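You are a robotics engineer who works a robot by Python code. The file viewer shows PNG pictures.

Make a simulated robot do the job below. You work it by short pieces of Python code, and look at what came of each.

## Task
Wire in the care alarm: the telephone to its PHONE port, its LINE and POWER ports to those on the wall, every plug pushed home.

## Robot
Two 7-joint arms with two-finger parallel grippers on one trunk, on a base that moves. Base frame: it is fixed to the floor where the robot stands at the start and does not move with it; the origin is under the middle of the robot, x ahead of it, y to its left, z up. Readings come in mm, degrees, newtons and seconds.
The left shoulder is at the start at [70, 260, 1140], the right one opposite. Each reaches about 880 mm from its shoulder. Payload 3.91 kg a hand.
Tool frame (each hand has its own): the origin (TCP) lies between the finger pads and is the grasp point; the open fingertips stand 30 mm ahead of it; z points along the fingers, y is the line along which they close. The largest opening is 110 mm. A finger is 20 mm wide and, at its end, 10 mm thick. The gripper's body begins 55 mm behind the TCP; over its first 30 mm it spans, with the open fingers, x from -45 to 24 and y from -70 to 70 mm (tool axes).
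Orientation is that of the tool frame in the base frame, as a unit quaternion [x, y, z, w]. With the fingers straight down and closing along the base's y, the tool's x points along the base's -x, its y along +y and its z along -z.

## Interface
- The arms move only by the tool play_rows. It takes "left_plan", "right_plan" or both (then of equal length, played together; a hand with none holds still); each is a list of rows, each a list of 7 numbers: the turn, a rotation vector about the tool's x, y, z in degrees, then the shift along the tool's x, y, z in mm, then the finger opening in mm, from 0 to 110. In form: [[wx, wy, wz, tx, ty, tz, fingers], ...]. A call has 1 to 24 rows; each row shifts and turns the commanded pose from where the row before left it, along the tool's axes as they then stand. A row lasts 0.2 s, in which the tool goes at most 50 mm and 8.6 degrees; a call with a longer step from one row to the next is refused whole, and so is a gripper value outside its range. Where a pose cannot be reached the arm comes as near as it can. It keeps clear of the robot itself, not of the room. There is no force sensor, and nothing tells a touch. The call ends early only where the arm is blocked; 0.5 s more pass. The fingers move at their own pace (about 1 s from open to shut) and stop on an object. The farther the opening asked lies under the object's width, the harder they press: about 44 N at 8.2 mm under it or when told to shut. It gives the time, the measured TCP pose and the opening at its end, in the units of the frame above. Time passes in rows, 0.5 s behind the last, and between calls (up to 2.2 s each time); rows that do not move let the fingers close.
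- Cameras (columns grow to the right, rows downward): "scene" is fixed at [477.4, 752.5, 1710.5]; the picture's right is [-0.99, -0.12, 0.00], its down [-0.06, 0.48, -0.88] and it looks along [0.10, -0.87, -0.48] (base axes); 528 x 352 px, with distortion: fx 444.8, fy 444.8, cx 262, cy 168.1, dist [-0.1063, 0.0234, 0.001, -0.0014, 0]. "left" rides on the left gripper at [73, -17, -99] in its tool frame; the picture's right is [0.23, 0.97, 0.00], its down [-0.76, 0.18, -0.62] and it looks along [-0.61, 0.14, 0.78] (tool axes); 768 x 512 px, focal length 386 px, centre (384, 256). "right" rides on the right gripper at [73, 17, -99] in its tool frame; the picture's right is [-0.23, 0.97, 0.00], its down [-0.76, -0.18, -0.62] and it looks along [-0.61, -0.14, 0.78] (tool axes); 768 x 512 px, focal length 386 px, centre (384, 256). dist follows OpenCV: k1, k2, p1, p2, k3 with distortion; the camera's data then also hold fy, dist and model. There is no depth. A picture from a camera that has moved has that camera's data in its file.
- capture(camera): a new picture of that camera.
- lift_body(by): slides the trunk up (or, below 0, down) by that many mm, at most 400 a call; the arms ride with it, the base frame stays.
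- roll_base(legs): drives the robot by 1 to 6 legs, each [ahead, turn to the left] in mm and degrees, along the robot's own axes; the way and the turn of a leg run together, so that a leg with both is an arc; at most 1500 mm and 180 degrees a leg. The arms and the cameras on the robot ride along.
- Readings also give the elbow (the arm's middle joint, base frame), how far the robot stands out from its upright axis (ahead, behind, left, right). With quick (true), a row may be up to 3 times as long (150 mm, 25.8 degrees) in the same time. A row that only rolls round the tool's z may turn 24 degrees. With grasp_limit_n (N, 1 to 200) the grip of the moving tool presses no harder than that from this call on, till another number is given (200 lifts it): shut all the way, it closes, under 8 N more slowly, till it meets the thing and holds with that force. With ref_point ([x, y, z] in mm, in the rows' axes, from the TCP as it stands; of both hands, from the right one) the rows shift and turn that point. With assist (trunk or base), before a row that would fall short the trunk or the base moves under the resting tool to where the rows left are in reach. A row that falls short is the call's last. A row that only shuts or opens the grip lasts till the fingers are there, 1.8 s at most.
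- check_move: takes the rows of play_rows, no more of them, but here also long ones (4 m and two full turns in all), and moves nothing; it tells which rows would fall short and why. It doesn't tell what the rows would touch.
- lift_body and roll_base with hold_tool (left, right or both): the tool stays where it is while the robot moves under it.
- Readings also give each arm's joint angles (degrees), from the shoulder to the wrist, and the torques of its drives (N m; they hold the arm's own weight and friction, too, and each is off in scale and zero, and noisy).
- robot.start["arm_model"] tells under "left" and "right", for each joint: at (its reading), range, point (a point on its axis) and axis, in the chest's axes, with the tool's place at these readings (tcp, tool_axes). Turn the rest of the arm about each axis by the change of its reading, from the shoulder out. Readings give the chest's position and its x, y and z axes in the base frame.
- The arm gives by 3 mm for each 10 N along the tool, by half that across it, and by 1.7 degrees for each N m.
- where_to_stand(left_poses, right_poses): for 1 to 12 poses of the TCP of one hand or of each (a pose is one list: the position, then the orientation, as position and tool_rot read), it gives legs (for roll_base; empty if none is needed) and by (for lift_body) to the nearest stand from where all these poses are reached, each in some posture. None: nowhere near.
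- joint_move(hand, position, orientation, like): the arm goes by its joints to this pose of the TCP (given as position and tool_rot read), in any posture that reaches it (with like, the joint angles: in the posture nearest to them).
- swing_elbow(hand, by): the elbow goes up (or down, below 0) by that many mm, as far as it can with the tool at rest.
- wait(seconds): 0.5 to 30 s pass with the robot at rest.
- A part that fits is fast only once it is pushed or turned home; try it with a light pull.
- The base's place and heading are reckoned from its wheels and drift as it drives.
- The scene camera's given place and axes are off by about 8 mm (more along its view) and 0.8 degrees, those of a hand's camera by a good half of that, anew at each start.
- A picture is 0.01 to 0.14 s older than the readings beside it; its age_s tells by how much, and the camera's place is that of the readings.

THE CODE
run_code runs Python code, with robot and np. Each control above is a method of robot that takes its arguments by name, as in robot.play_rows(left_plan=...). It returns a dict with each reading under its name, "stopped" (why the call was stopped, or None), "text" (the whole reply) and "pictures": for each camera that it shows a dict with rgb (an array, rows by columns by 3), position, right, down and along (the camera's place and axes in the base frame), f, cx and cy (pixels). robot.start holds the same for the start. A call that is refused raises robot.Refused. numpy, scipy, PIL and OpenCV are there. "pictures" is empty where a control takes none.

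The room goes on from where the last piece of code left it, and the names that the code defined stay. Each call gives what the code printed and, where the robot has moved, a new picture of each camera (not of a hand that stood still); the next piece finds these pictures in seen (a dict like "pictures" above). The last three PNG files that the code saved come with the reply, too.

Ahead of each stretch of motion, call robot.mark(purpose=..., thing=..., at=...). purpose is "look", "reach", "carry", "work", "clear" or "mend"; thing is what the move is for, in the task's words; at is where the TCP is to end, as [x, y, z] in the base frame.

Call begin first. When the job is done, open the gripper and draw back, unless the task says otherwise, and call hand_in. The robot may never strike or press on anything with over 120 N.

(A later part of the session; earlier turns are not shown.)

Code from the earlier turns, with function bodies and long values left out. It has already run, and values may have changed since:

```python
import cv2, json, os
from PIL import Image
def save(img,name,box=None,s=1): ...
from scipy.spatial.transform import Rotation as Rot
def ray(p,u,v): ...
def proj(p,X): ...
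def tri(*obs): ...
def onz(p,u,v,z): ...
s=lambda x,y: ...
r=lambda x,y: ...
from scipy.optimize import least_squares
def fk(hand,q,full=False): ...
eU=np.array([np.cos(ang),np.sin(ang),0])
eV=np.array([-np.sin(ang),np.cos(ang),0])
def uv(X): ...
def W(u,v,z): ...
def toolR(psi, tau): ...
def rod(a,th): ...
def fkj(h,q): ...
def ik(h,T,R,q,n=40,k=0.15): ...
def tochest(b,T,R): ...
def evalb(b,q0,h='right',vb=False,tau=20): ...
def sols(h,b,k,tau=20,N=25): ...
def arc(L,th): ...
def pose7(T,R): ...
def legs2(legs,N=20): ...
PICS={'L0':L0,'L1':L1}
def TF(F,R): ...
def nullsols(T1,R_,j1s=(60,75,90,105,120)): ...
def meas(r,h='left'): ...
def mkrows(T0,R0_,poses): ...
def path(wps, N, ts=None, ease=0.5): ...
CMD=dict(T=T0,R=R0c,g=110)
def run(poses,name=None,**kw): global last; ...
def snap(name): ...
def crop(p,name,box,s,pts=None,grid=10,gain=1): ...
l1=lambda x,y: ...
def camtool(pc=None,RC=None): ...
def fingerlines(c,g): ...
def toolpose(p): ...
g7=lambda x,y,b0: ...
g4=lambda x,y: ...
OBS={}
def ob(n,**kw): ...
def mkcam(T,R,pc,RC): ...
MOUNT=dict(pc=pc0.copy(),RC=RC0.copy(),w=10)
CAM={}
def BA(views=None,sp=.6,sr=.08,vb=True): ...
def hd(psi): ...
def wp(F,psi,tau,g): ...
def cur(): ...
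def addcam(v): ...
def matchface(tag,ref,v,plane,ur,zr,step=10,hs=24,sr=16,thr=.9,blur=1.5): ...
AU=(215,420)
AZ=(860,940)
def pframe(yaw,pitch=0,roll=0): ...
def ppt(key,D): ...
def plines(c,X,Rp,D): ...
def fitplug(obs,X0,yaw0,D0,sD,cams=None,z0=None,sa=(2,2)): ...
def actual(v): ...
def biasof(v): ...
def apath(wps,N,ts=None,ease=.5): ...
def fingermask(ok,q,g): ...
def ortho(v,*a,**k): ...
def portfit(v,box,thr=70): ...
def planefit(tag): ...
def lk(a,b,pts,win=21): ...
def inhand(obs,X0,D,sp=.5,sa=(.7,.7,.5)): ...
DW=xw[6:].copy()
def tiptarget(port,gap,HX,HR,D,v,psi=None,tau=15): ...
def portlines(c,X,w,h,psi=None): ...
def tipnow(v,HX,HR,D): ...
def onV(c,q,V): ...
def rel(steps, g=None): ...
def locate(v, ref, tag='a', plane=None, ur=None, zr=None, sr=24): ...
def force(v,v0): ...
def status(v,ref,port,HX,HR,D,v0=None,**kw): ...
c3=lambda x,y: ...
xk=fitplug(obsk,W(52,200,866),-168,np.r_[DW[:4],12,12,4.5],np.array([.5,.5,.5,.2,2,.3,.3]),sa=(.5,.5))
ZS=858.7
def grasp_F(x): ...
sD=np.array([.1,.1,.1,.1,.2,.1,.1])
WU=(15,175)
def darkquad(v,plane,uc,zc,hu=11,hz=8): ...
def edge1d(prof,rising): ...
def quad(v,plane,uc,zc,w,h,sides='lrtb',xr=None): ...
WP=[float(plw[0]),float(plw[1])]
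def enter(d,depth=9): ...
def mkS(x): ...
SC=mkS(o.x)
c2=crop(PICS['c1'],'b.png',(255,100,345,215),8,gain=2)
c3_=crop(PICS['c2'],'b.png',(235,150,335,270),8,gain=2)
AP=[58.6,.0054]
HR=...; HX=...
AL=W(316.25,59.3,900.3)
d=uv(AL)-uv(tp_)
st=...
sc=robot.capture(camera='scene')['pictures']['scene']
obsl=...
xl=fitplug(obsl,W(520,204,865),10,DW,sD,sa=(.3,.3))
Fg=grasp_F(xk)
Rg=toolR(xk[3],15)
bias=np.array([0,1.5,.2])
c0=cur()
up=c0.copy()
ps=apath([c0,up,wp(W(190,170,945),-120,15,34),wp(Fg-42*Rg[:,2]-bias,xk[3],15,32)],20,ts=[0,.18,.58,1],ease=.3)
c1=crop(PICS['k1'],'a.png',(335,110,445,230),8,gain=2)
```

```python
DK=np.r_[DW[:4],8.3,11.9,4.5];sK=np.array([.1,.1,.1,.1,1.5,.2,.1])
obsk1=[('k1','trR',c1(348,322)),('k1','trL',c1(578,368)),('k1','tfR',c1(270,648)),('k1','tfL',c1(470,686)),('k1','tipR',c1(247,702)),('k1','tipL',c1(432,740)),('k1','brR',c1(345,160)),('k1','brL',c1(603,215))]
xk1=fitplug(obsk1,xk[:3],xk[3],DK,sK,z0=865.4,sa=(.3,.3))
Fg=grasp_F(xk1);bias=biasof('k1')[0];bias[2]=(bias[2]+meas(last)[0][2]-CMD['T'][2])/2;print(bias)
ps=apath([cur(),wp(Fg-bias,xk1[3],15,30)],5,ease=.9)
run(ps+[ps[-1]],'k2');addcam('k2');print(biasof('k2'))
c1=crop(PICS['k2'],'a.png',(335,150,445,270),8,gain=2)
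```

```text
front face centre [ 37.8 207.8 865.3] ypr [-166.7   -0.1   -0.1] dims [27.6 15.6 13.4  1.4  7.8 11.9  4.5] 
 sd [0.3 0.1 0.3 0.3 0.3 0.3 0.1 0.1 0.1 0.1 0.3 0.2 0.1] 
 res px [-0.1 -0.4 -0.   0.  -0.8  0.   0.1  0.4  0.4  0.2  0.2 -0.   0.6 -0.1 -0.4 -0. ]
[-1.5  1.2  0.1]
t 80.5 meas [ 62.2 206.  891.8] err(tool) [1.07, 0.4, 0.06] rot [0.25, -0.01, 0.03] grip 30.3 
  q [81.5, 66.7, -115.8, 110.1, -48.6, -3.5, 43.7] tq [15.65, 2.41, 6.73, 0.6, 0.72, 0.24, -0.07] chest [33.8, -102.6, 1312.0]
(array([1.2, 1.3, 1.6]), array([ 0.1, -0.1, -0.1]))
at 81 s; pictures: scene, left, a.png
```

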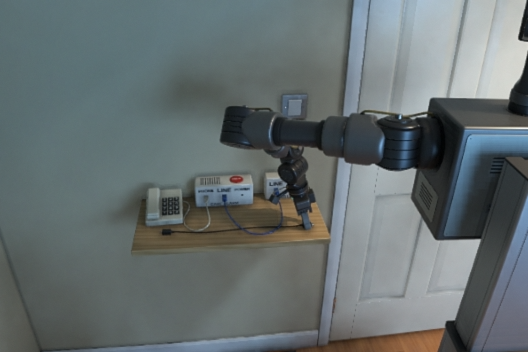

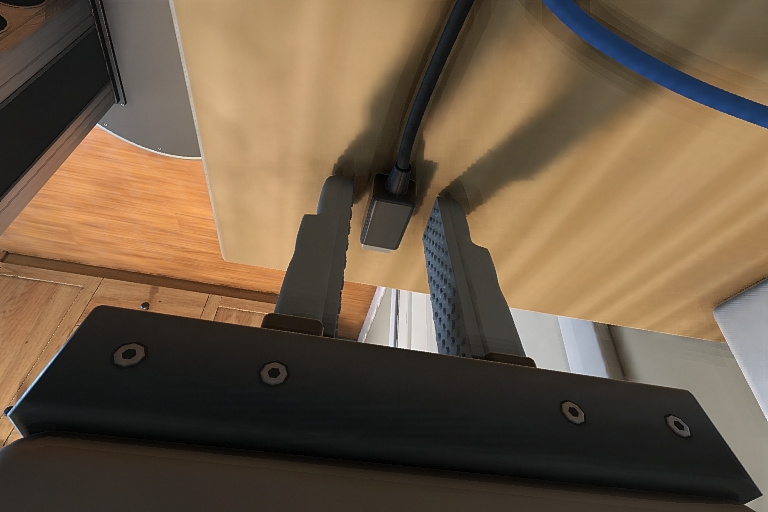

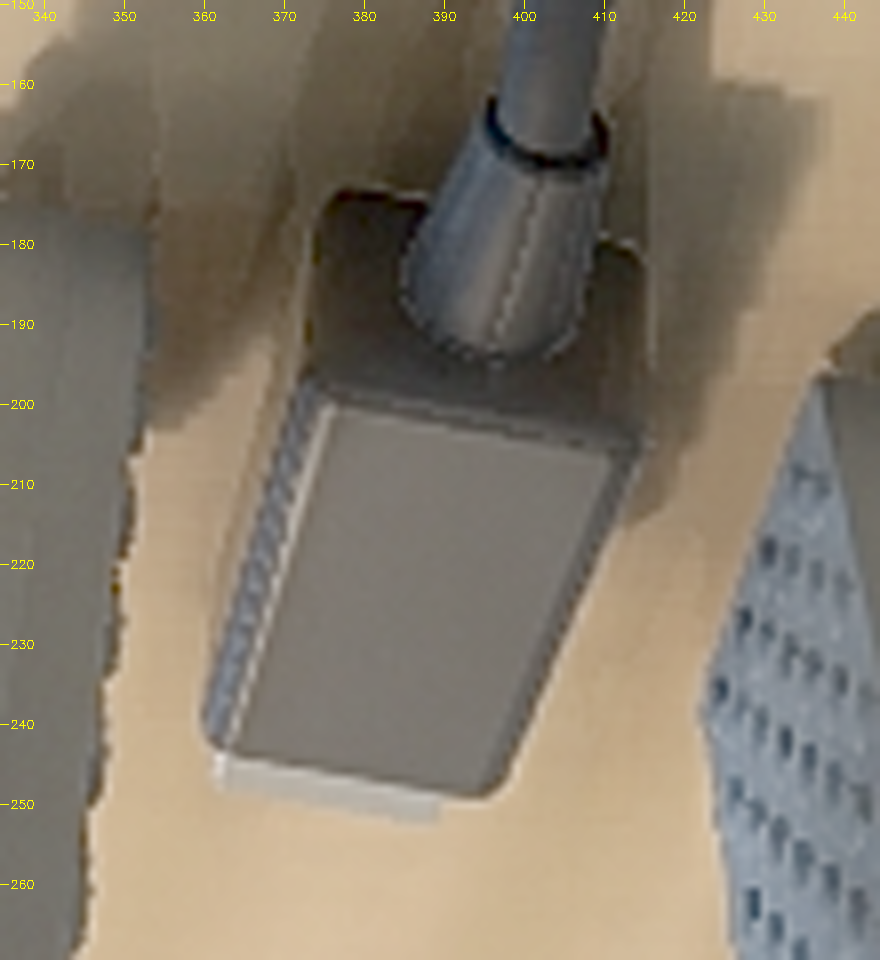

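```python
obsk2=[('k2','trR',c1(332,408)),('k2','trL',c1(610,460)),('k2','tfR',c1(238,748)),('k2','tfL',c1(478,793)),('k2','tipR',c1(212,786)),('k2','tipL',c1(437,826)),('k2','brR',c1(328,194)),('k2','brL',c1(640,255))]
DK=xk1[6:].copy()
xk2=fitplug(obsk2,xk1[:3],xk1[3],DK,sK,z0=865.3,sa=(.3,.3));T,R=actual('k2');h1=R.T@(xk2[:3]-T)
xk4=fitplug(obsk2,xk1[:3],xk1[3],np.r_[DW[:4],DK[4:]],sK/5,sa=(.3,.3));h3=R.T@(xk4[:3]-T);print('height',h1,'size',h3)
run([(CMD['T'],CMD['R'],0)],'k3')
robot.mark(purpose='carry',thing='POWER lead, wall end',at=[float(x) for x in W(60,55,929)])
ps=apath([cur(),wp(W(52,207,886),-164,15,0),wp(W(50,155,902),-122,15,0),wp(W(59,85,899),-76.5,15,0)],16,ts=[0,.14,.56,1],ease=.35);print(len(ps))
run(ps+[ps[-1]],'k4');addcam('k4');print(biasof('k4'))
c1=crop(PICS['k4'],'a.png',(345,155,445,305),7,gain=1.8)
```

```text
front face centre [ 39.2 208.1 865.3] ypr [-166.8   -0.    -0.1] dims [27.6 15.6 13.4  1.5  7.5 12.   4.5] 
 sd [0.3 0.2 0.3 0.3 0.3 0.3 0.1 0.1 0.1 0.1 0.3 0.2 0.1] 
 res px [-0.2 -0.2 -0.   0.2 -0.7  0.1  0.1  0.   0.5  0.1  0.   0.   0.7 -0.2 -0.4 -0. ]
front face centre [ 37.6 207.8 863.8] ypr [-166.8   -0.1   -0.1] dims [27.7 15.6 13.4  1.3  7.8 11.9  4.5] 
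 sd [0.6 0.3 0.6 0.3 0.3 0.3 0.  0.  0.  0.  0.2 0.  0. ] 
 res px [-0.5 -0.4  0.3  0.1 -0.9  0.   0.3  0.   0.9  0.2 -0.3 -0.   0.8 -0.  -0.5  0.1]
height [-15.4  -0.7  33.5] size [-16.6  -0.4  35.4]
t 81.1 meas [ 62.4 206.1 891.8] err(tool) [1.18, 0.33, 0.04] rot [0.12, 0.09, 0.04] grip 14.8 
  q [81.5, 66.7, -115.8, 110.1, -48.5, -3.5, 43.7] tq [15.4, 1.44, 6.78, 0.63, 0.58, 0.19, 0.0] chest [33.9, -102.5, 1312.0]
20
t 85.5 meas [ 60.2  94.1 928. ] err(tool) [1.24, 1.28, -0.36] rot [0.12, 0.13, -0.03] grip 14.8 
  q [83.7, 57.0, -107.8, 104.3, -58.4, -20.3, 139.0] tq [21.38, 1.34, 7.96, 0.3, 0.57, -0.26, -0.02] chest [34.6, -102.6, 1311.1]
(array([-0.5,  1.3, -0.5]), array([ 0.2,  0.2, -0. ]))
at 86 s; pictures: scene, left, a.png
```

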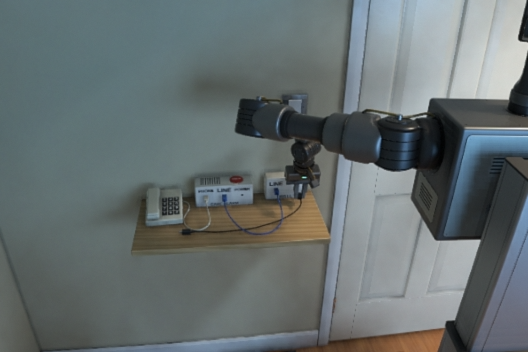

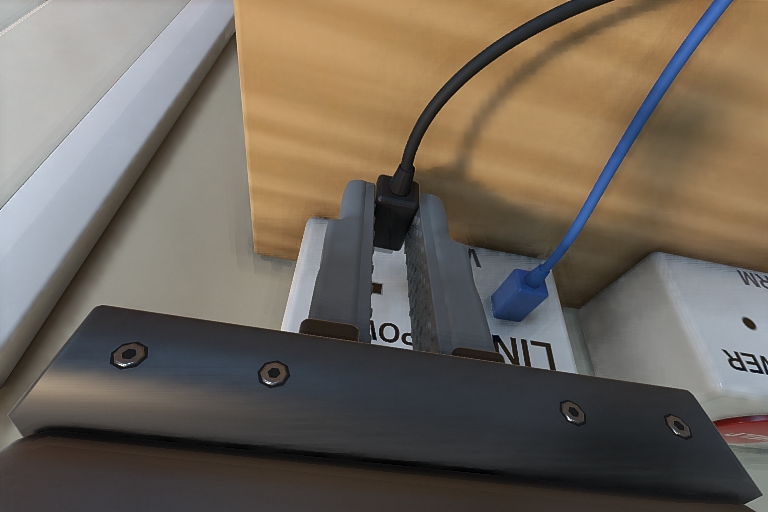

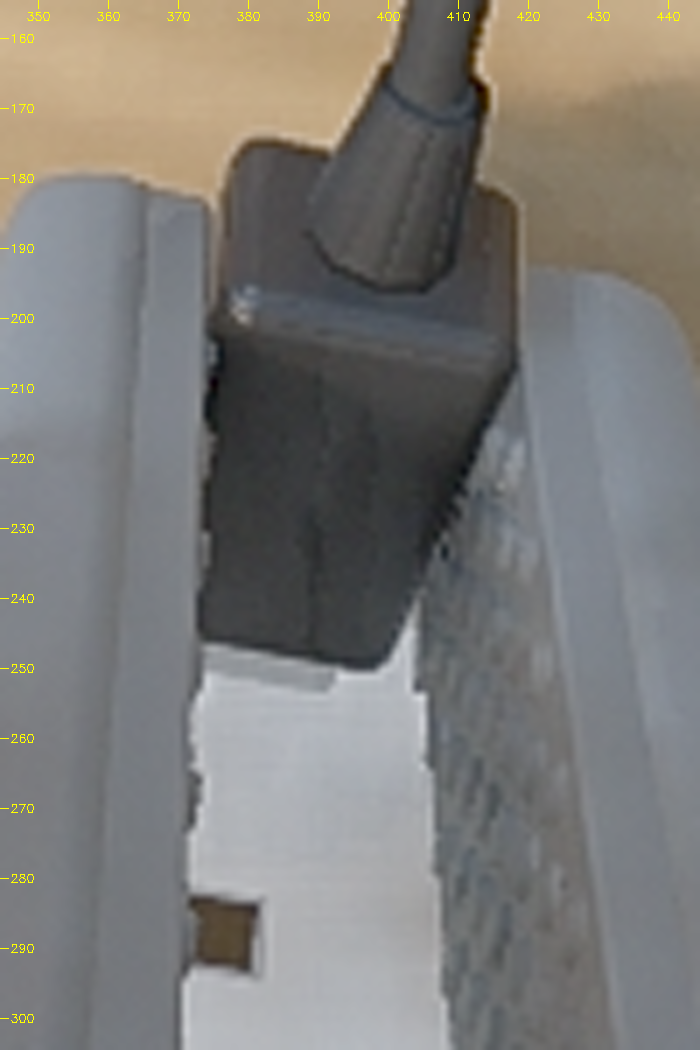

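```python
def locate2(v,refs,sr=24):
    # refs: list of (ref, plane, ur, zr)
    addcam(v)
    for rep in range(2):
        X=[];q=[]
        for ref,plane,ur,zr in refs:
            keep=set(OBS);matchface('tmp',ref,v,plane,ur,zr,step=3,hs=18,sr=sr if rep==0 else 6)
            for n in [n for n in OBS if n not in keep]:
                o=OBS.pop(n);oo,d=ray(CAM[ref],*o[ref]);nrm=eV-plane[1]*eU;p0=W(300,plane[0],0);X.append(oo+d*((p0-oo)@nrm)/(d@nrm));q.append(o[v])
        X=np.array(X);q=np.array(q);T,R=toolpose(PICS[v])
        mk=lambda x:mkcam(T+x[:3],Rot.from_rotvec(np.radians(x[3:])).as_matrix()@R,MOUNT['pc'],MOUNT['RC'])
        o=least_squares(lambda x:np.r_[((proj(mk(x),X)-q)/.4).ravel(),x[:3]/1.5,x[3:]/.08],np.zeros(6),loss='cauchy');CAM[v]=mk(o.x)
    print(' locate',v,np.round(o.x,2).tolist(),'res',np.median(np.abs(o.fun[:-6])*.4).round(2))
REFS=[('w1',AP,AU,AZ),('b5',WP,WU,(850,945)),('w2',WP,WU,(850,945))]
locate2('k4',REFS,sr=14)
DK=np.r_[DW[:4],7.7,11.95,4.5]
HX,HR=inhand([('tipL',c1(332,692)),('tfL',c1(372,666)),('brR',c1(238,143)),('brL',c1(512,200)),('trL',c1(492,378))],np.array([-15.5,0,33.1]),DK)
cs_=[uv(onV(CAM[v],OBS['wP_'+k][v],31.7)) for v in('b4','b5') for k in('lt','lb','rt','rb')];print(np.round(cs_,1).tolist())
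WPc=W(*np.mean(cs_[4:],0));print(uv(WPc),'corner k4',uv(onV(CAM['k4'],c1(254,970),31.7)),uv(onV(CAM['k4'],c1(260,903),31.7)))
PSI=-76.5
tg=tiptarget(WPc-np.array([0,0,.75]),4.5,HX,HR,DK,'k4');print(uv(tg[:3]),tg)
robot.mark(purpose='carry',thing='POWER lead, wall end',at=[float(x) for x in tg[:3]])
ps=apath([cur(),tg],5,ease=.9);run(ps+[ps[-1]],'k5')
locate2('k5',REFS,sr=14)
tp_,Rp=tipnow('k5',HX,HR,DK);d=uv(WPc)-uv(tp_);print(np.round(d,2).tolist(),Rot.from_matrix(Rp).as_euler('ZYX',degrees=True))
c1=crop(PICS['k5'],'a.png',(355,225,415,285),14,portlines(CAM['k5'],WPc,13.2,5.7),gain=1.5)
```

```text
tmp w1 k4 40 [0.85, -0.82]
tmp b5 k4 3 [0.71, -0.7]
tmp w2 k4 8 [0.24, -0.83]
tmp w1 k4 35 [-0.01, -0.0]
tmp b5 k4 1 [0.32, 0.06]
tmp w2 k4 9 [-0.06, -0.07]
 locate k4 [-0.01, -0.12, 0.68, -0.13, 0.05, -0.05] res 0.07
in hand [-15.48, 0.55, 33.38, 0.22, -0.67, -0.25] res [-0.2  0.4 -0.1  0.4  0.5 -0.3 -0.3 -0.7 -0.2  0.3]
[[53.6, 31.7, 903.2], [53.6, 31.7, 897.3], [66.8, 31.7, 903.1], [66.8, 31.7, 897.3], [53.6, 31.7, 903.2], [53.6, 31.7, 897.4], [66.8, 31.7, 903.1], [66.8, 31.7, 897.4]]
[ 60.2  31.7 900.3] corner k4 [ 67.5  31.7 903. ] [ 67.6  31.7 897.3]
[ 59.6  66.2 927.6] [ 513.1 -577.1  927.6  -76.4   15.     0. ]
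t 86.9 meas [ 60.2  67.9 925.9] err(tool) [2.08, 0.68, 1.25] rot [0.17, 0.12, 0.22] grip 14.8 
  q [83.4, 54.5, -107.0, 98.2, -58.0, -17.8, 136.0] tq [21.3, 0.75, 8.05, -0.37, 0.78, -0.12, -0.06] chest [34.5, -102.1, 1311.1]
tmp w1 k5 0 None
tmp b5 k5 0 None
tmp w2 k5 11 [0.92, 0.04]
tmp w1 k5 0 None
tmp b5 k5 0 None
tmp w2 k5 13 [0.0, 0.03]
 locate k5 [-0.75, -0.31, -0.15, 0.0, 0.0, -0.0] res 0.04
[0.09, -4.79, 1.78] [-76.3   0.8  -0.3]
at 87 s; pictures: scene, left, a.png
```

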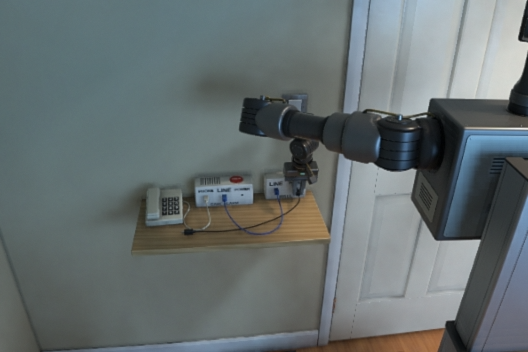

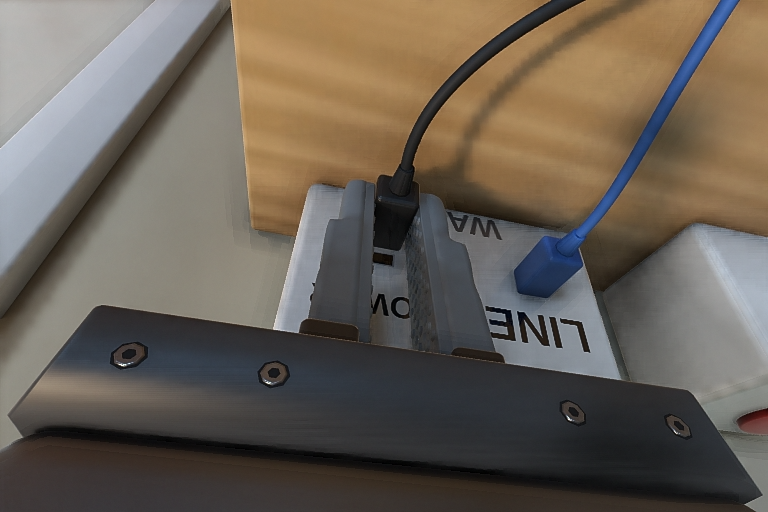

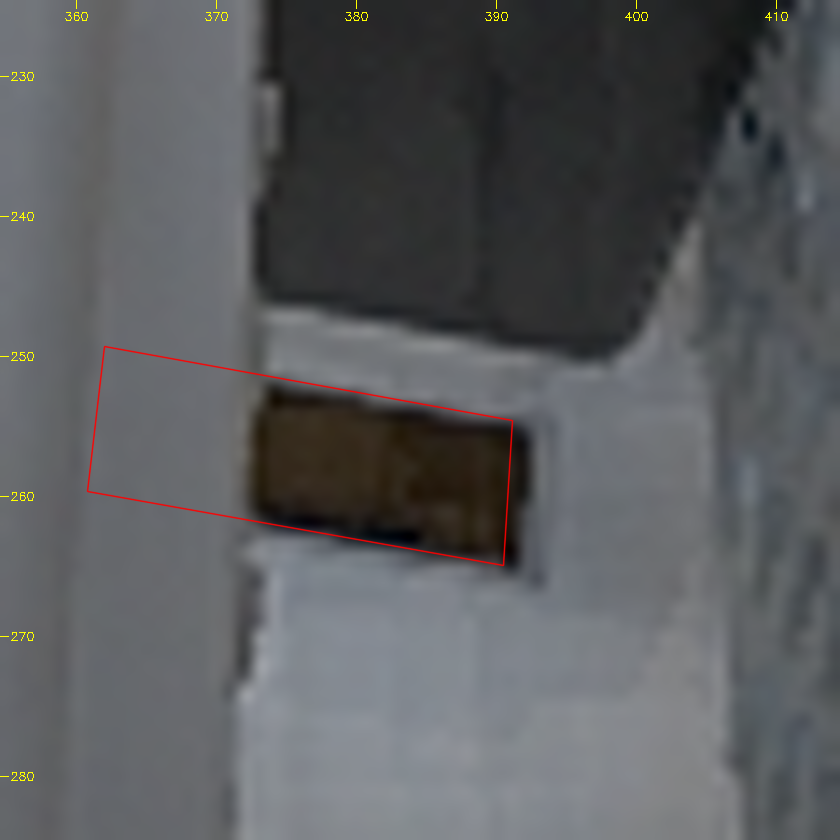

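```python
Image.fromarray(np.vstack([np.hstack([ortho(v,WP,WU,(855,948))[0][:,::-1] for v in vs]) for vs in(('w3','b5'),('k4','k5'),('w2','w1'))])).save('a.png')
def fingermask(ok,q,g):
    c=camtool(MOUNT['pc'],MOUNT['RC']);m=np.zeros((512,768),np.uint8)
    for sg in(-1,1):
        pts=[[x,sg*(g/2+y),z] for x in(-10,10) for y,z in((-.3,30),(9,30),(-.3,-55),(20,-55),(15,12))]
        cv2.fillConvexPoly(m,cv2.convexHull(proj(c,np.array(pts)).astype(np.int32)),1)
    if g<20: cv2.fillConvexPoly(m,np.array([[368,165],[425,165],[402,256],[360,256]]),1)
    return ok&(cv2.remap(m,q[...,0],q[...,1],cv2.INTER_NEAREST)==0)
def locate2(v,refs,sr=24,hs=16,step=2):
    addcam(v)
    for rep in range(2):
        X=[];q=[]
        for ref,plane,ur,zr in refs:
            keep=set(OBS);matchface('tmp',ref,v,plane,ur,zr,step=step,hs=hs,sr=sr if rep==0 else 6)
            for n in [n for n in OBS if n not in keep]:
                o=OBS.pop(n);oo,d=ray(CAM[ref],*o[ref]);nrm=eV-plane[1]*eU;p0=W(300,plane[0],0);X.append(oo+d*((p0-oo)@nrm)/(d@nrm));q.append(o[v])
        X=np.array(X);q=np.array(q);T,R=toolpose(PICS[v])
        mk=lambda x:mkcam(T+x[:3],Rot.from_rotvec(np.radians(x[3:])).as_matrix()@R,MOUNT['pc'],MOUNT['RC'])
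        o=least_squares(lambda x:np.r_[((proj(mk(x),X)-q)/.4).ravel(),x[:3]/1.5,x[3:]/.08],np.zeros(6),loss='cauchy');CAM[v]=mk(o.x)
    print(' locate',v,np.round(o.x,2).tolist(),'res',np.median(np.abs(o.fun[:-6])*.4).round(2),'U span',(np.array([uv(x)[0] for x in X]).min().round(),np.array([uv(x)[0] for x in X]).max().round()))
REFS=[('b5',WP,WU,(850,945)),('w2',WP,WU,(850,945)),('w3',WP,WU,(850,945)),('w1',WP,WU,(850,945))]
for v in('k4','k5'):
    locate2(v,REFS+([('w1',AP,AU,AZ)] if v=='k4' else []),sr=12)
    tp_,Rp=tipnow(v,HX,HR,DK);d=uv(WPc)-uv(tp_);print(v,np.round(d,2).tolist(),biasof(v))
print(uv(onV(CAM['k5'],c1(520,570),31.7)),uv(onV(CAM['k5'],c1(533,425),31.7)))
```

```text
tmp b5 k4 29 [0.71, -0.71]
tmp w2 k4 36 [0.24, -0.82]
tmp w3 k4 1 [0.35, -1.43]
tmp w1 k4 0 None
tmp w1 k4 127 [0.48, -0.76]
tmp b5 k4 35 [0.11, 0.03]
tmp w2 k4 35 [-0.11, -0.06]
tmp w3 k4 0 None
tmp w1 k4 0 None
tmp w1 k4 133 [-0.02, 0.02]
 locate k4 [-0.8, 1.01, 1.22, -0.14, 0.1, -0.29] res 0.12 U span (np.float64(68.0), np.float64(278.0))
k4 [1.49, -32.4, -0.05] (array([-1.3,  2.3,  0.7]), array([ 0.1,  0.3, -0.3]))
tmp b5 k5 32 [1.49, 0.13]
tmp w2 k5 57 [0.94, 0.02]
tmp w3 k5 28 [1.2, 0.24]
tmp w1 k5 2 [1.19, -0.18]
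tmp b5 k5 41 [0.12, 0.02]
tmp w2 k5 54 [-0.03, -0.01]
tmp w3 k5 30 [0.01, -0.05]
tmp w1 k5 4 [-0.11, -0.01]
 locate k5 [-1.89, 0.19, 0.08, -0.12, -0.21, 0.14] res 0.07 U span (np.float64(29.0), np.float64(159.0))
k5 [0.92, -5.46, 1.46] (array([-1.7,  1.9, -0.5]), array([-0. , -0.1,  0. ]))
[ 66.7  31.7 903. ] [ 66.8  31.7 897.2]
at 87 s; pictures: a.png
```

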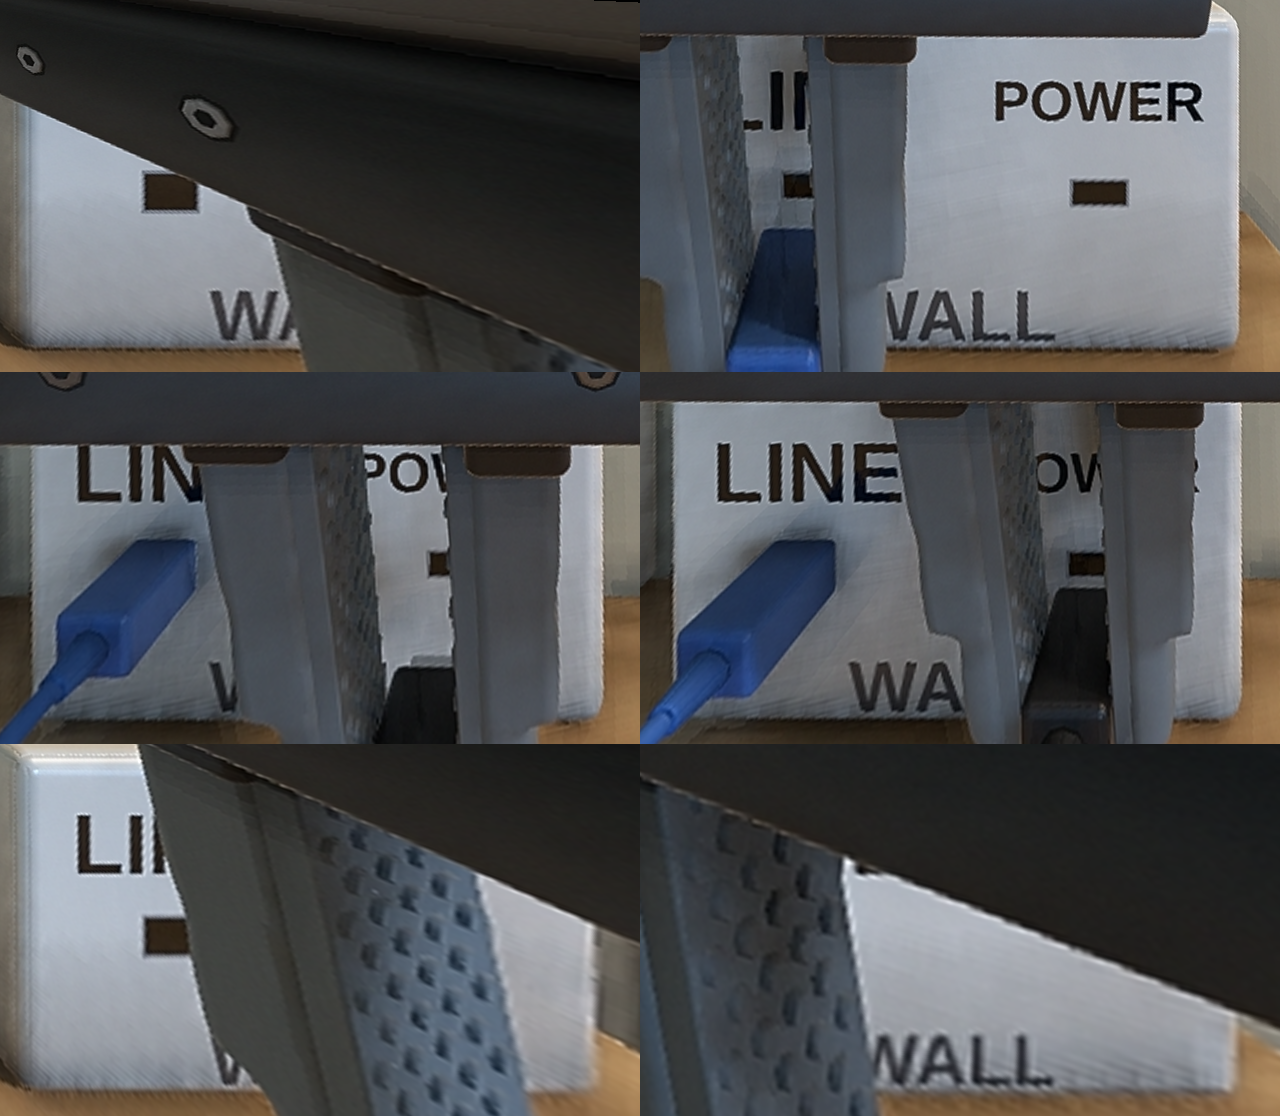

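```python
dd=np.array([.7,d[1]-.8,d[2]-.75])
robot.mark(purpose='work',thing='POWER lead into wall POWER port',at=[float(x) for x in CMD['T']+(dd[1]-7.7)*eV])
run(enter(dd,7),'k6')
def status2(v,v0,port,D,refs):
    locate2(v,refs,sr=14,step=3);tp_,Rp=tipnow(v,HX,HR,D);print(' tip-port',np.round(uv(tp_)-uv(port),2).tolist(),Rot.from_matrix(Rp).as_euler('ZYX',degrees=True));force(v,v0);return uv(tp_)-uv(port)
RK=[('k5',WP,WU,(850,945))]
st=status2('k6','k5',WPc,DK,RK)
crop(PICS['k6'],'a.png',(355,225,415,285),12,gain=1.5);
```

```text
t 88.4 meas [ 61.2  58.6 927.8] err(tool) [5.66, 0.85, -0.89] rot [0.05, 0.52, 0.33] grip 14.8 
  q [84.3, 53.0, -108.3, 95.3, -57.5, -15.9, 135.1] tq [27.05, -0.38, 11.4, -1.49, 2.54, -1.25, -0.06] chest [35.5, -100.4, 1313.7]
tmp k5 k6 113 [1.73, -2.17]
tmp k5 k6 119 [0.01, 0.0]
 locate k6 [-1.9, -0.39, 1.83, -0.16, -0.28, 0.08] res 0.04 U span (np.float64(65.0), np.float64(165.0))
 tip-port [0.19, -3.29, -0.75] [-76.2   1.1  -0.1]
 force U,V,z [-0.7 -7.9  4.7] dtq [ 5.8 -1.1  3.3 -1.1  1.8 -1.1  0. ]
at 88 s; pictures: scene, left, a.png
```

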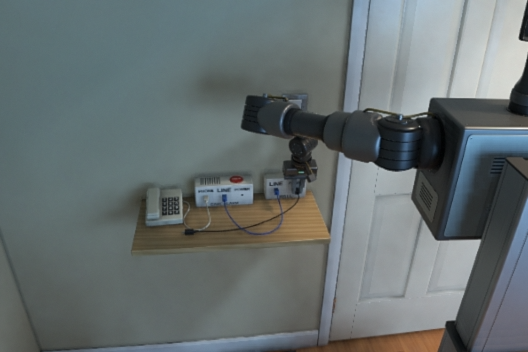

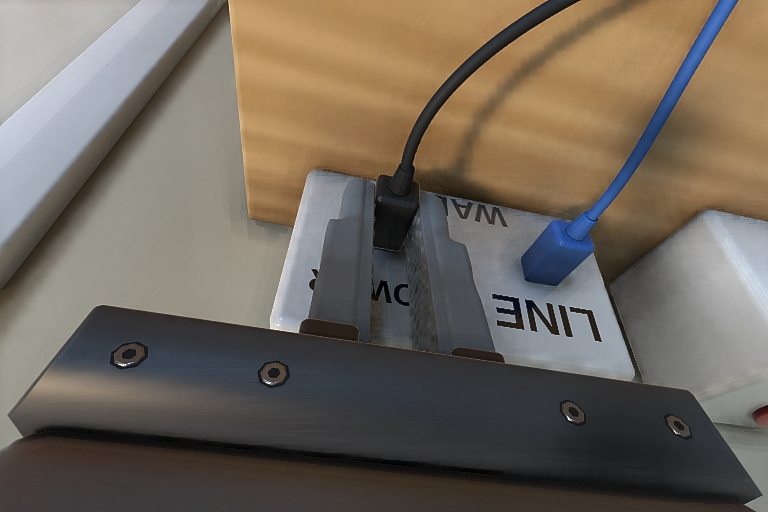

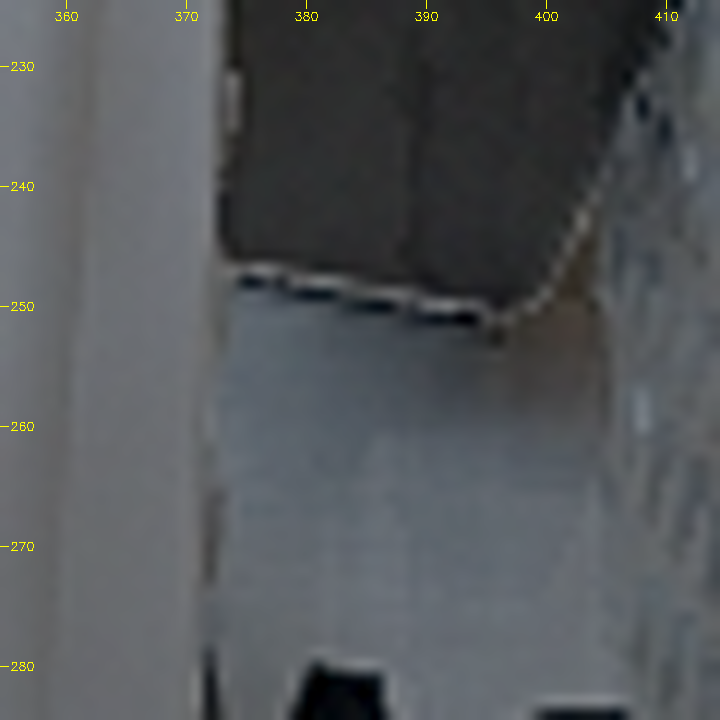

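```python
run(rel([(0,-2.5,-.2),(0,-5.5,-.4),(0.05,-8.5,-.4),(.1,-11,-.4),(.1,-12.5,-.4)]),'k7');st=status2('k7','k5',WPc,DK,RK)
crop(PICS['k7'],'a.png',(345,155,445,305),6,gain=1.5);
```

```text
t 89.6 meas [ 60.8  53.6 928.3] err(tool) [12.69, 0.46, -3.48] rot [-0.03, 1.17, 0.27] grip 14.8 
  q [84.2, 52.0, -108.0, 92.8, -57.8, -14.3, 134.0] tq [30.5, -0.88, 13.93, -3.73, 5.79, -3.15, -0.14] chest [32.9, -98.9, 1312.4]
tmp k5 k7 110 [0.93, -0.21]
tmp k5 k7 116 [0.0, -0.01]
 locate k7 [-1.79, 0.18, 0.6, -0.06, -0.2, 0.23] res 0.04 U span (np.float64(65.0), np.float64(165.0))
 tip-port [0.36, -8.75, -0.92] [-76.2   1.8  -0.1]
 force U,V,z [ -2.1 -25.5  -2.3] dtq [ 9.2 -1.6  5.9 -3.4  5.  -3.  -0.1]
at 90 s; pictures: scene, left, a.png
```

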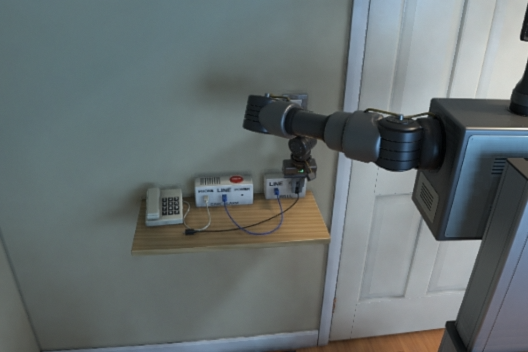

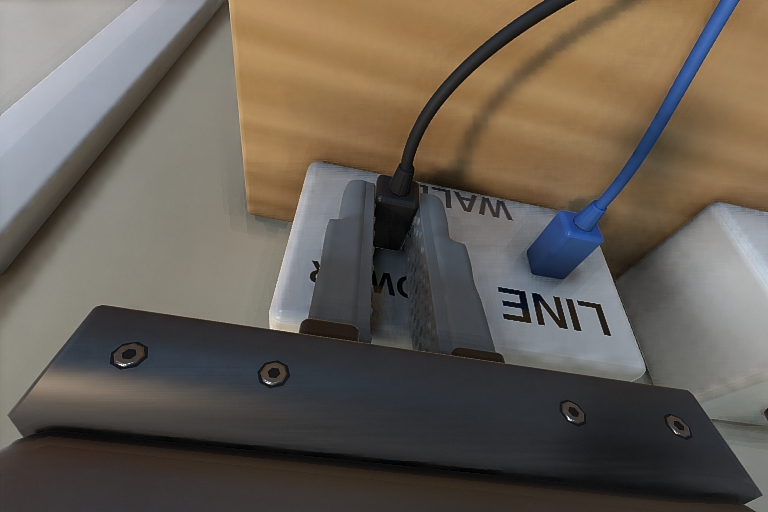

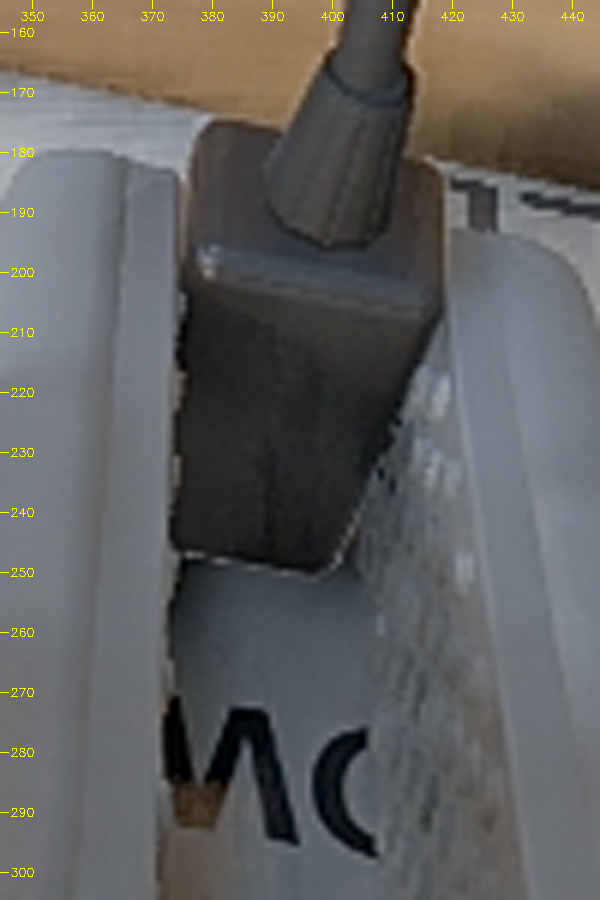

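```python
robot.mark(purpose='work',thing='light pull on POWER plug at the wall',at=[float(x) for x in CMD['T']+13*eV])
run(rel([(0,4,0),(0,9,0),(0,12.5,0),(0,13.4,0),(0,13.4,0)]),'k8');st=status2('k8','k5',WPc,DK,RK)
sc=np.mean([robot.capture(camera='scene')['pictures']['scene']['rgb'] for i in range(4)],0).astype(np.uint8)
cs=crop(sc,'a.png',(125,165,335,260),6,grid=20,gain=1.3)
cz=crop(sc,'b.png',(165,205,235,250),16,grid=10,gain=1.5)
```

```text
t 90.6 meas [ 61.4  53.9 926.7] err(tool) [0.35, 0.96, 1.21] rot [-0.08, -0.15, 0.0] grip 14.8 
  q [83.9, 53.2, -107.7, 95.4, -57.2, -16.8, 135.0] tq [20.35, 0.46, 7.2, 0.83, 0.22, 0.52, -0.06] chest [35.4, -101.7, 1313.5]
tmp k5 k8 111 [1.0, 0.14]
tmp k5 k8 116 [0.0, 0.0]
 locate k8 [-2.06, 0.54, 0.51, -0.02, -0.1, 0.07] res 0.03 U span (np.float64(65.0), np.float64(165.0))
 tip-port [0.32, -8.64, -0.74] [-76.    0.4  -0.1]
 force U,V,z [-0.9  4.3  0.8] dtq [-0.9 -0.3 -0.9  1.2 -0.6  0.6  0. ]
at 91 s; pictures: scene, right, a.png, b.png
```

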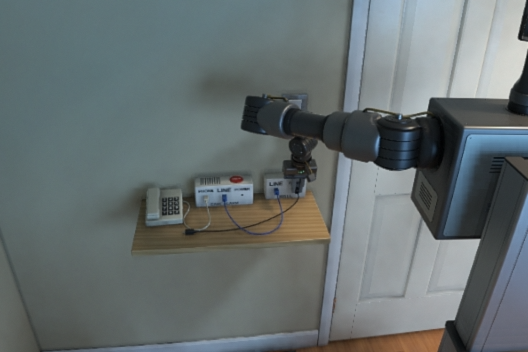

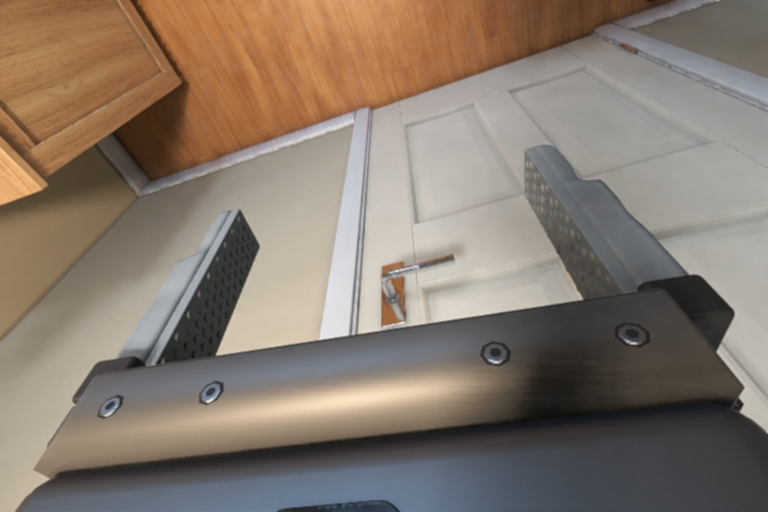

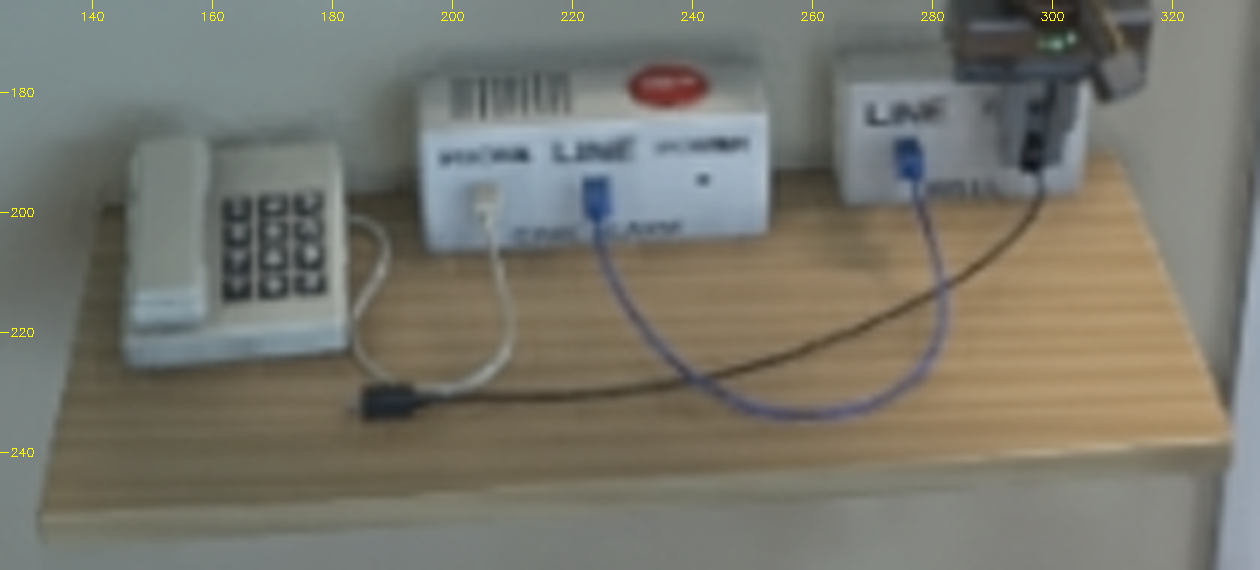

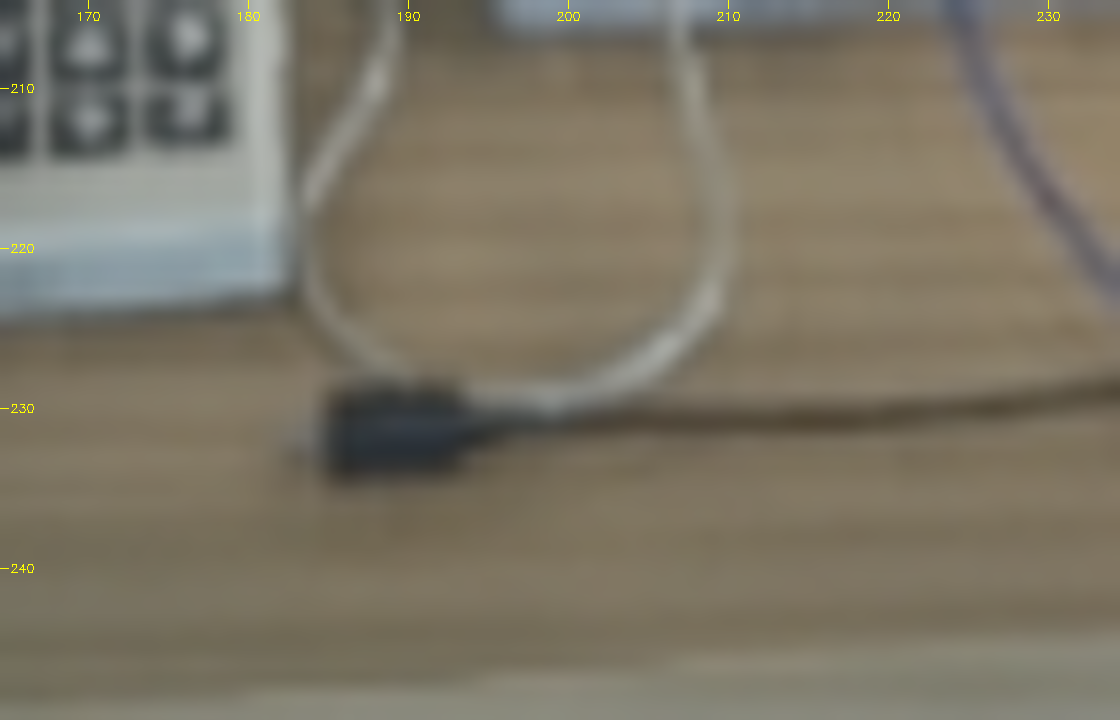

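```python
for n,a in [('centre',(396,431)),('tip',(298,445)),('boot',(490,424)),('cable',(620,420)),('white',(345,340)),('white',(420,388)),('white',(540,398))]: print(n,uv(onz(SC,*cz(*a),865 if n in('centre','tip','boot') else 861)))
Fg=onz(SC,*cz(396,431),865)+2*eU+2*eV;Fg[2]=ZS+6;TAU=6
for psb in(14,18,22):
    Rg=toolR(psb,TAU)
    c0=cur();c0[:3]-=2.*eV;up=c0.copy();up[:3]-=42*CMD['R'][:,2];up[5]=34;c0[5]=34
    ps=apath([c0,up,wp(W(250,150,945),-33,11,34),wp(Fg-45*Rg[:,2],psb,TAU,30)],20,ts=[0,.18,.58,1],ease=.3)
    print(psb,len(ps),robot.check_move(left_plan=mkrows(CMD['T'],CMD['R'],ps[1::2]+[ps[-1],(TF(Fg,Rg),Rg,30)]))['text'])
```

```text
centre [431.9 210.4 865. ]
tip [451.2 213.3 865. ]
boot [413.3 209.8 865. ]
cable [387.8 205.4 861. ]
white [443.9 172.5 861. ]
white [428.1 190.6 861. ]
white [403.9 196.4 861. ]
14 23 every row is in reach
18 23 every row is in reach
22 23 every row is in reach
at 91 s; pictures: scene
```

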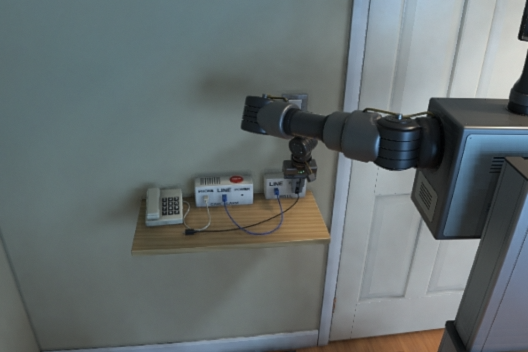

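```python
robot.mark(purpose='clear',thing='POWER plug at the wall',at=[float(x) for x in CMD['T']-45*CMD['R'][:,2]])
run(rel([(0,-1.8,0)],0)+rel([(0,-1.8,0)]*2,34))
psb=18;TAU=7;Rg=toolR(psb,TAU)
robot.mark(purpose='reach',thing='POWER lead, alarm end',at=[float(x) for x in TF(Fg,Rg)])
c0=cur();up=c0.copy();up[:3]-=42*CMD['R'][:,2]
ps=apath([c0,up,wp(W(250,150,945),-31,11,34),wp(Fg-45*Rg[:,2]-np.array([0,2,0]),psb,TAU,30)],20,ts=[0,.17,.58,1],ease=.25);print(len(ps))
run(ps+[ps[-1]],'m1');addcam('m1');print(biasof('m1'))
c1=crop(PICS['m1'],'a.png',(300,70,445,225),7,gain=1.8)
```

```text
t 91.5 meas [ 60.4  54.5 926.7] err(tool) [2.7, 0.01, 0.59] rot [-0.22, 0.24, -0.14] grip 33.7 
  q [83.9, 52.8, -107.6, 94.8, -57.6, -16.3, 135.1] tq [23.19, 0.65, 7.85, -0.52, 0.57, -0.12, -0.05] chest [34.4, -102.0, 1314.3]
23
t 96.7 meas [425.2 211.6 938.7] err(tool) [-0.94, 1.82, 0.57] rot [-0.25, -0.24, 0.03] grip 29.6 
  q [74.6, 78.8, -95.4, 61.2, -69.9, -0.1, 173.6] tq [12.86, 5.93, 5.61, -1.08, 0.25, -0.2, 0.04] chest [33.9, -102.4, 1307.9]
(array([-0.2,  0.7,  1.1]), array([ 0.3, -0.1, -0. ]))
at 97 s; pictures: scene, left, a.png
```

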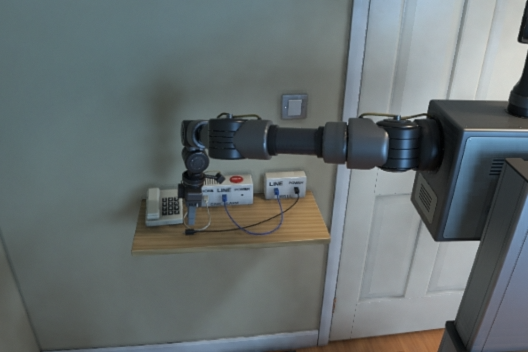

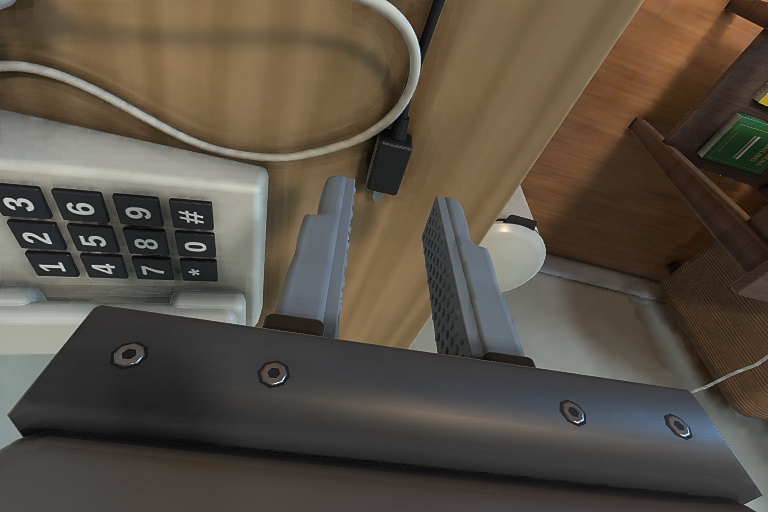

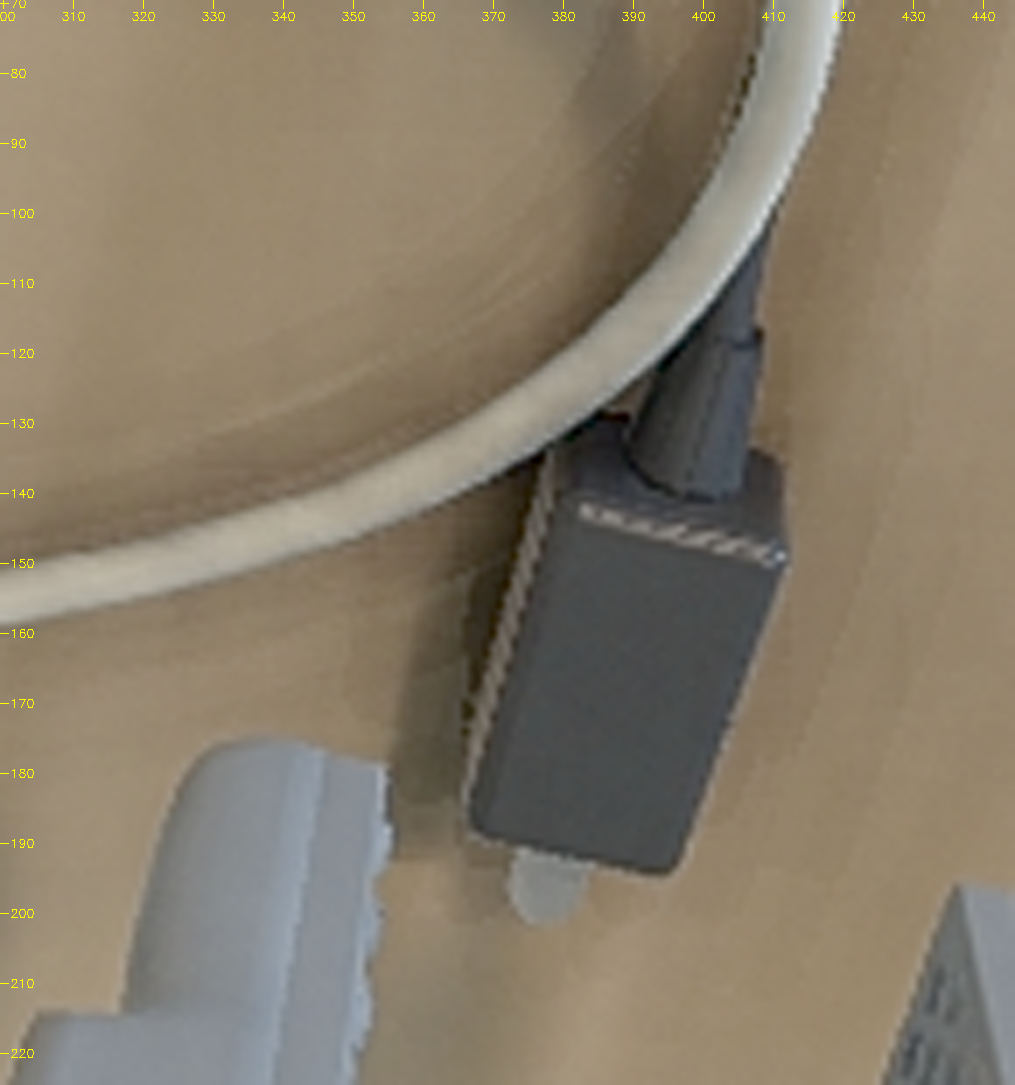

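```python
obsm1=[('m1','trR',c1(578,518)),('m1','trL',c1(770,565)),('m1','tfR',c1(490,832)),('m1','tfL',c1(664,872)),('m1','brL',c1(782,460))]
DL=np.r_[DW[:4],7.9,5.4,5.4]
xm1=fitplug(obsm1,W(446,213,865),18,DL,sD,z0=865.0,sa=(.3,.3))
xm1f=fitplug(obsm1,W(446,213,865),18,DL,sD,sa=(2,2))
# cord: intersect hand-camera rays with the cord's trace in the scene picture
trace=np.array([cz(*a) for a in[(392,30),(378,80),(340,140),(312,200),(308,260),(330,320),(380,362),(430,385),(490,397),(550,397),(610,383),(665,348),(705,305),(722,230),(712,150),(690,80),(680,20)]])
tt=np.linspace(0,len(trace)-1,600);trace=np.c_[np.interp(tt,range(len(trace)),trace[:,0]),np.interp(tt,range(len(trace)),trace[:,1])]
cord=[]
for q in[(200,145),(260,156),(300,154.5),(340,145),(365,135),(385,123),(402,104),(412,80),(415,55),(408,28),(390,10),(372,0)]:
    o_,d_=ray(CAM['m1'],*q);zs=np.arange(858,905,.25);X=o_+d_*((zs-o_[2])/d_[2])[:,None];pp=proj(SC,X)
    e=np.linalg.norm(pp[:,None]-trace[None],axis=2).min(1);i=e.argmin();cord.append(X[i]);print(q,uv(X[i]),round(e[i],2),'range',zs[e<.45].min() if (e<.45).any() else None,zs[e<.45].max() if (e<.45).any() else None,'plug frame',pframe(*xm1[3:6]).T@(X[i]-xm1[:3]))
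crop(PICS['m1'],'b.png',(270,0,470,130),6,gain=1.5);
```

```text
front face centre [449.4 213.1 865. ] ypr [16.1  0.   0. ] dims [27.7 15.6 13.4  1.4  7.9  5.4  5.4] 
 sd [0.2 0.2 0.3 0.5 0.3 0.3 0.1 0.1 0.1 0.1 0.2 0.1 0.1] 
 res px [-0.1 -0.   0.2  0.2 -0.3 -0.   0.2  0.  -0.  -0.1]
front face centre [450.1 213.4 863.9] ypr [16.1  0.3  0.1] dims [27.7 15.6 13.4  1.3  7.9  5.4  5.4] 
 sd [1.  0.6 1.8 0.5 0.9 1.  0.1 0.1 0.1 0.1 0.2 0.1 0.1] 
 res px [-0.1 -0.1  0.2  0.1 -0.2 -0.1  0.3 -0.  -0.1  0.1]
(200, 145) [448.1 128.7 874.5] 0.02 range 869.0 879.5 plug frame [ -5.9 -84.2   9.5]
(260, 156) [451.3 152.9 865.8] 0.03 range 864.25 867.5 plug frame [ -1.4 -60.2   0.8]
(300, 154.5) [445.5 170.8 864. ] 0.04 range 862.5 865.25 plug frame [ -6.2 -42.   -1. ]
(340, 145) [434.  187.9 865. ] 0.05 range 863.5 866.25 plug frame [-16.8 -24.4   0. ]
(365, 135) [424.8 197.5 866.2] 0.03 range 865.0 867.75 plug frame [-25.5 -14.3   1.3]
(385, 123) [415.5 204.  868.2] 0.01 range 867.0 869.5 plug frame [-34.3  -7.2   3.3]
(402, 104) [404.6 208.  869.8] 0.03 range 868.25 871.25 plug frame [-45.   -2.7   4.8]
(412, 80) [393.7 208.2 871.2] 0.03 range 869.75 873.0 plug frame [-55.9  -1.8   6.3]
(415, 55) [384.  205.7 874. ] 0.04 range 872.0 876.0 plug frame [-65.7  -3.9   9.1]
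(408, 28) [375.8 199.8 876.8] 0.02 range 873.75 879.5 plug frame [-74.3  -9.3  11.8]
(390, 10) [373.  192.3 875. ] 0.03 range 872.0 904.75 plug frame [-77.5 -16.7  10.1]
(372, 0) [366.2 185.1 902.2] 0.01 range 867.5 904.75 plug frame [-84.6 -23.4  37.3]
at 97 s; pictures: b.png
```

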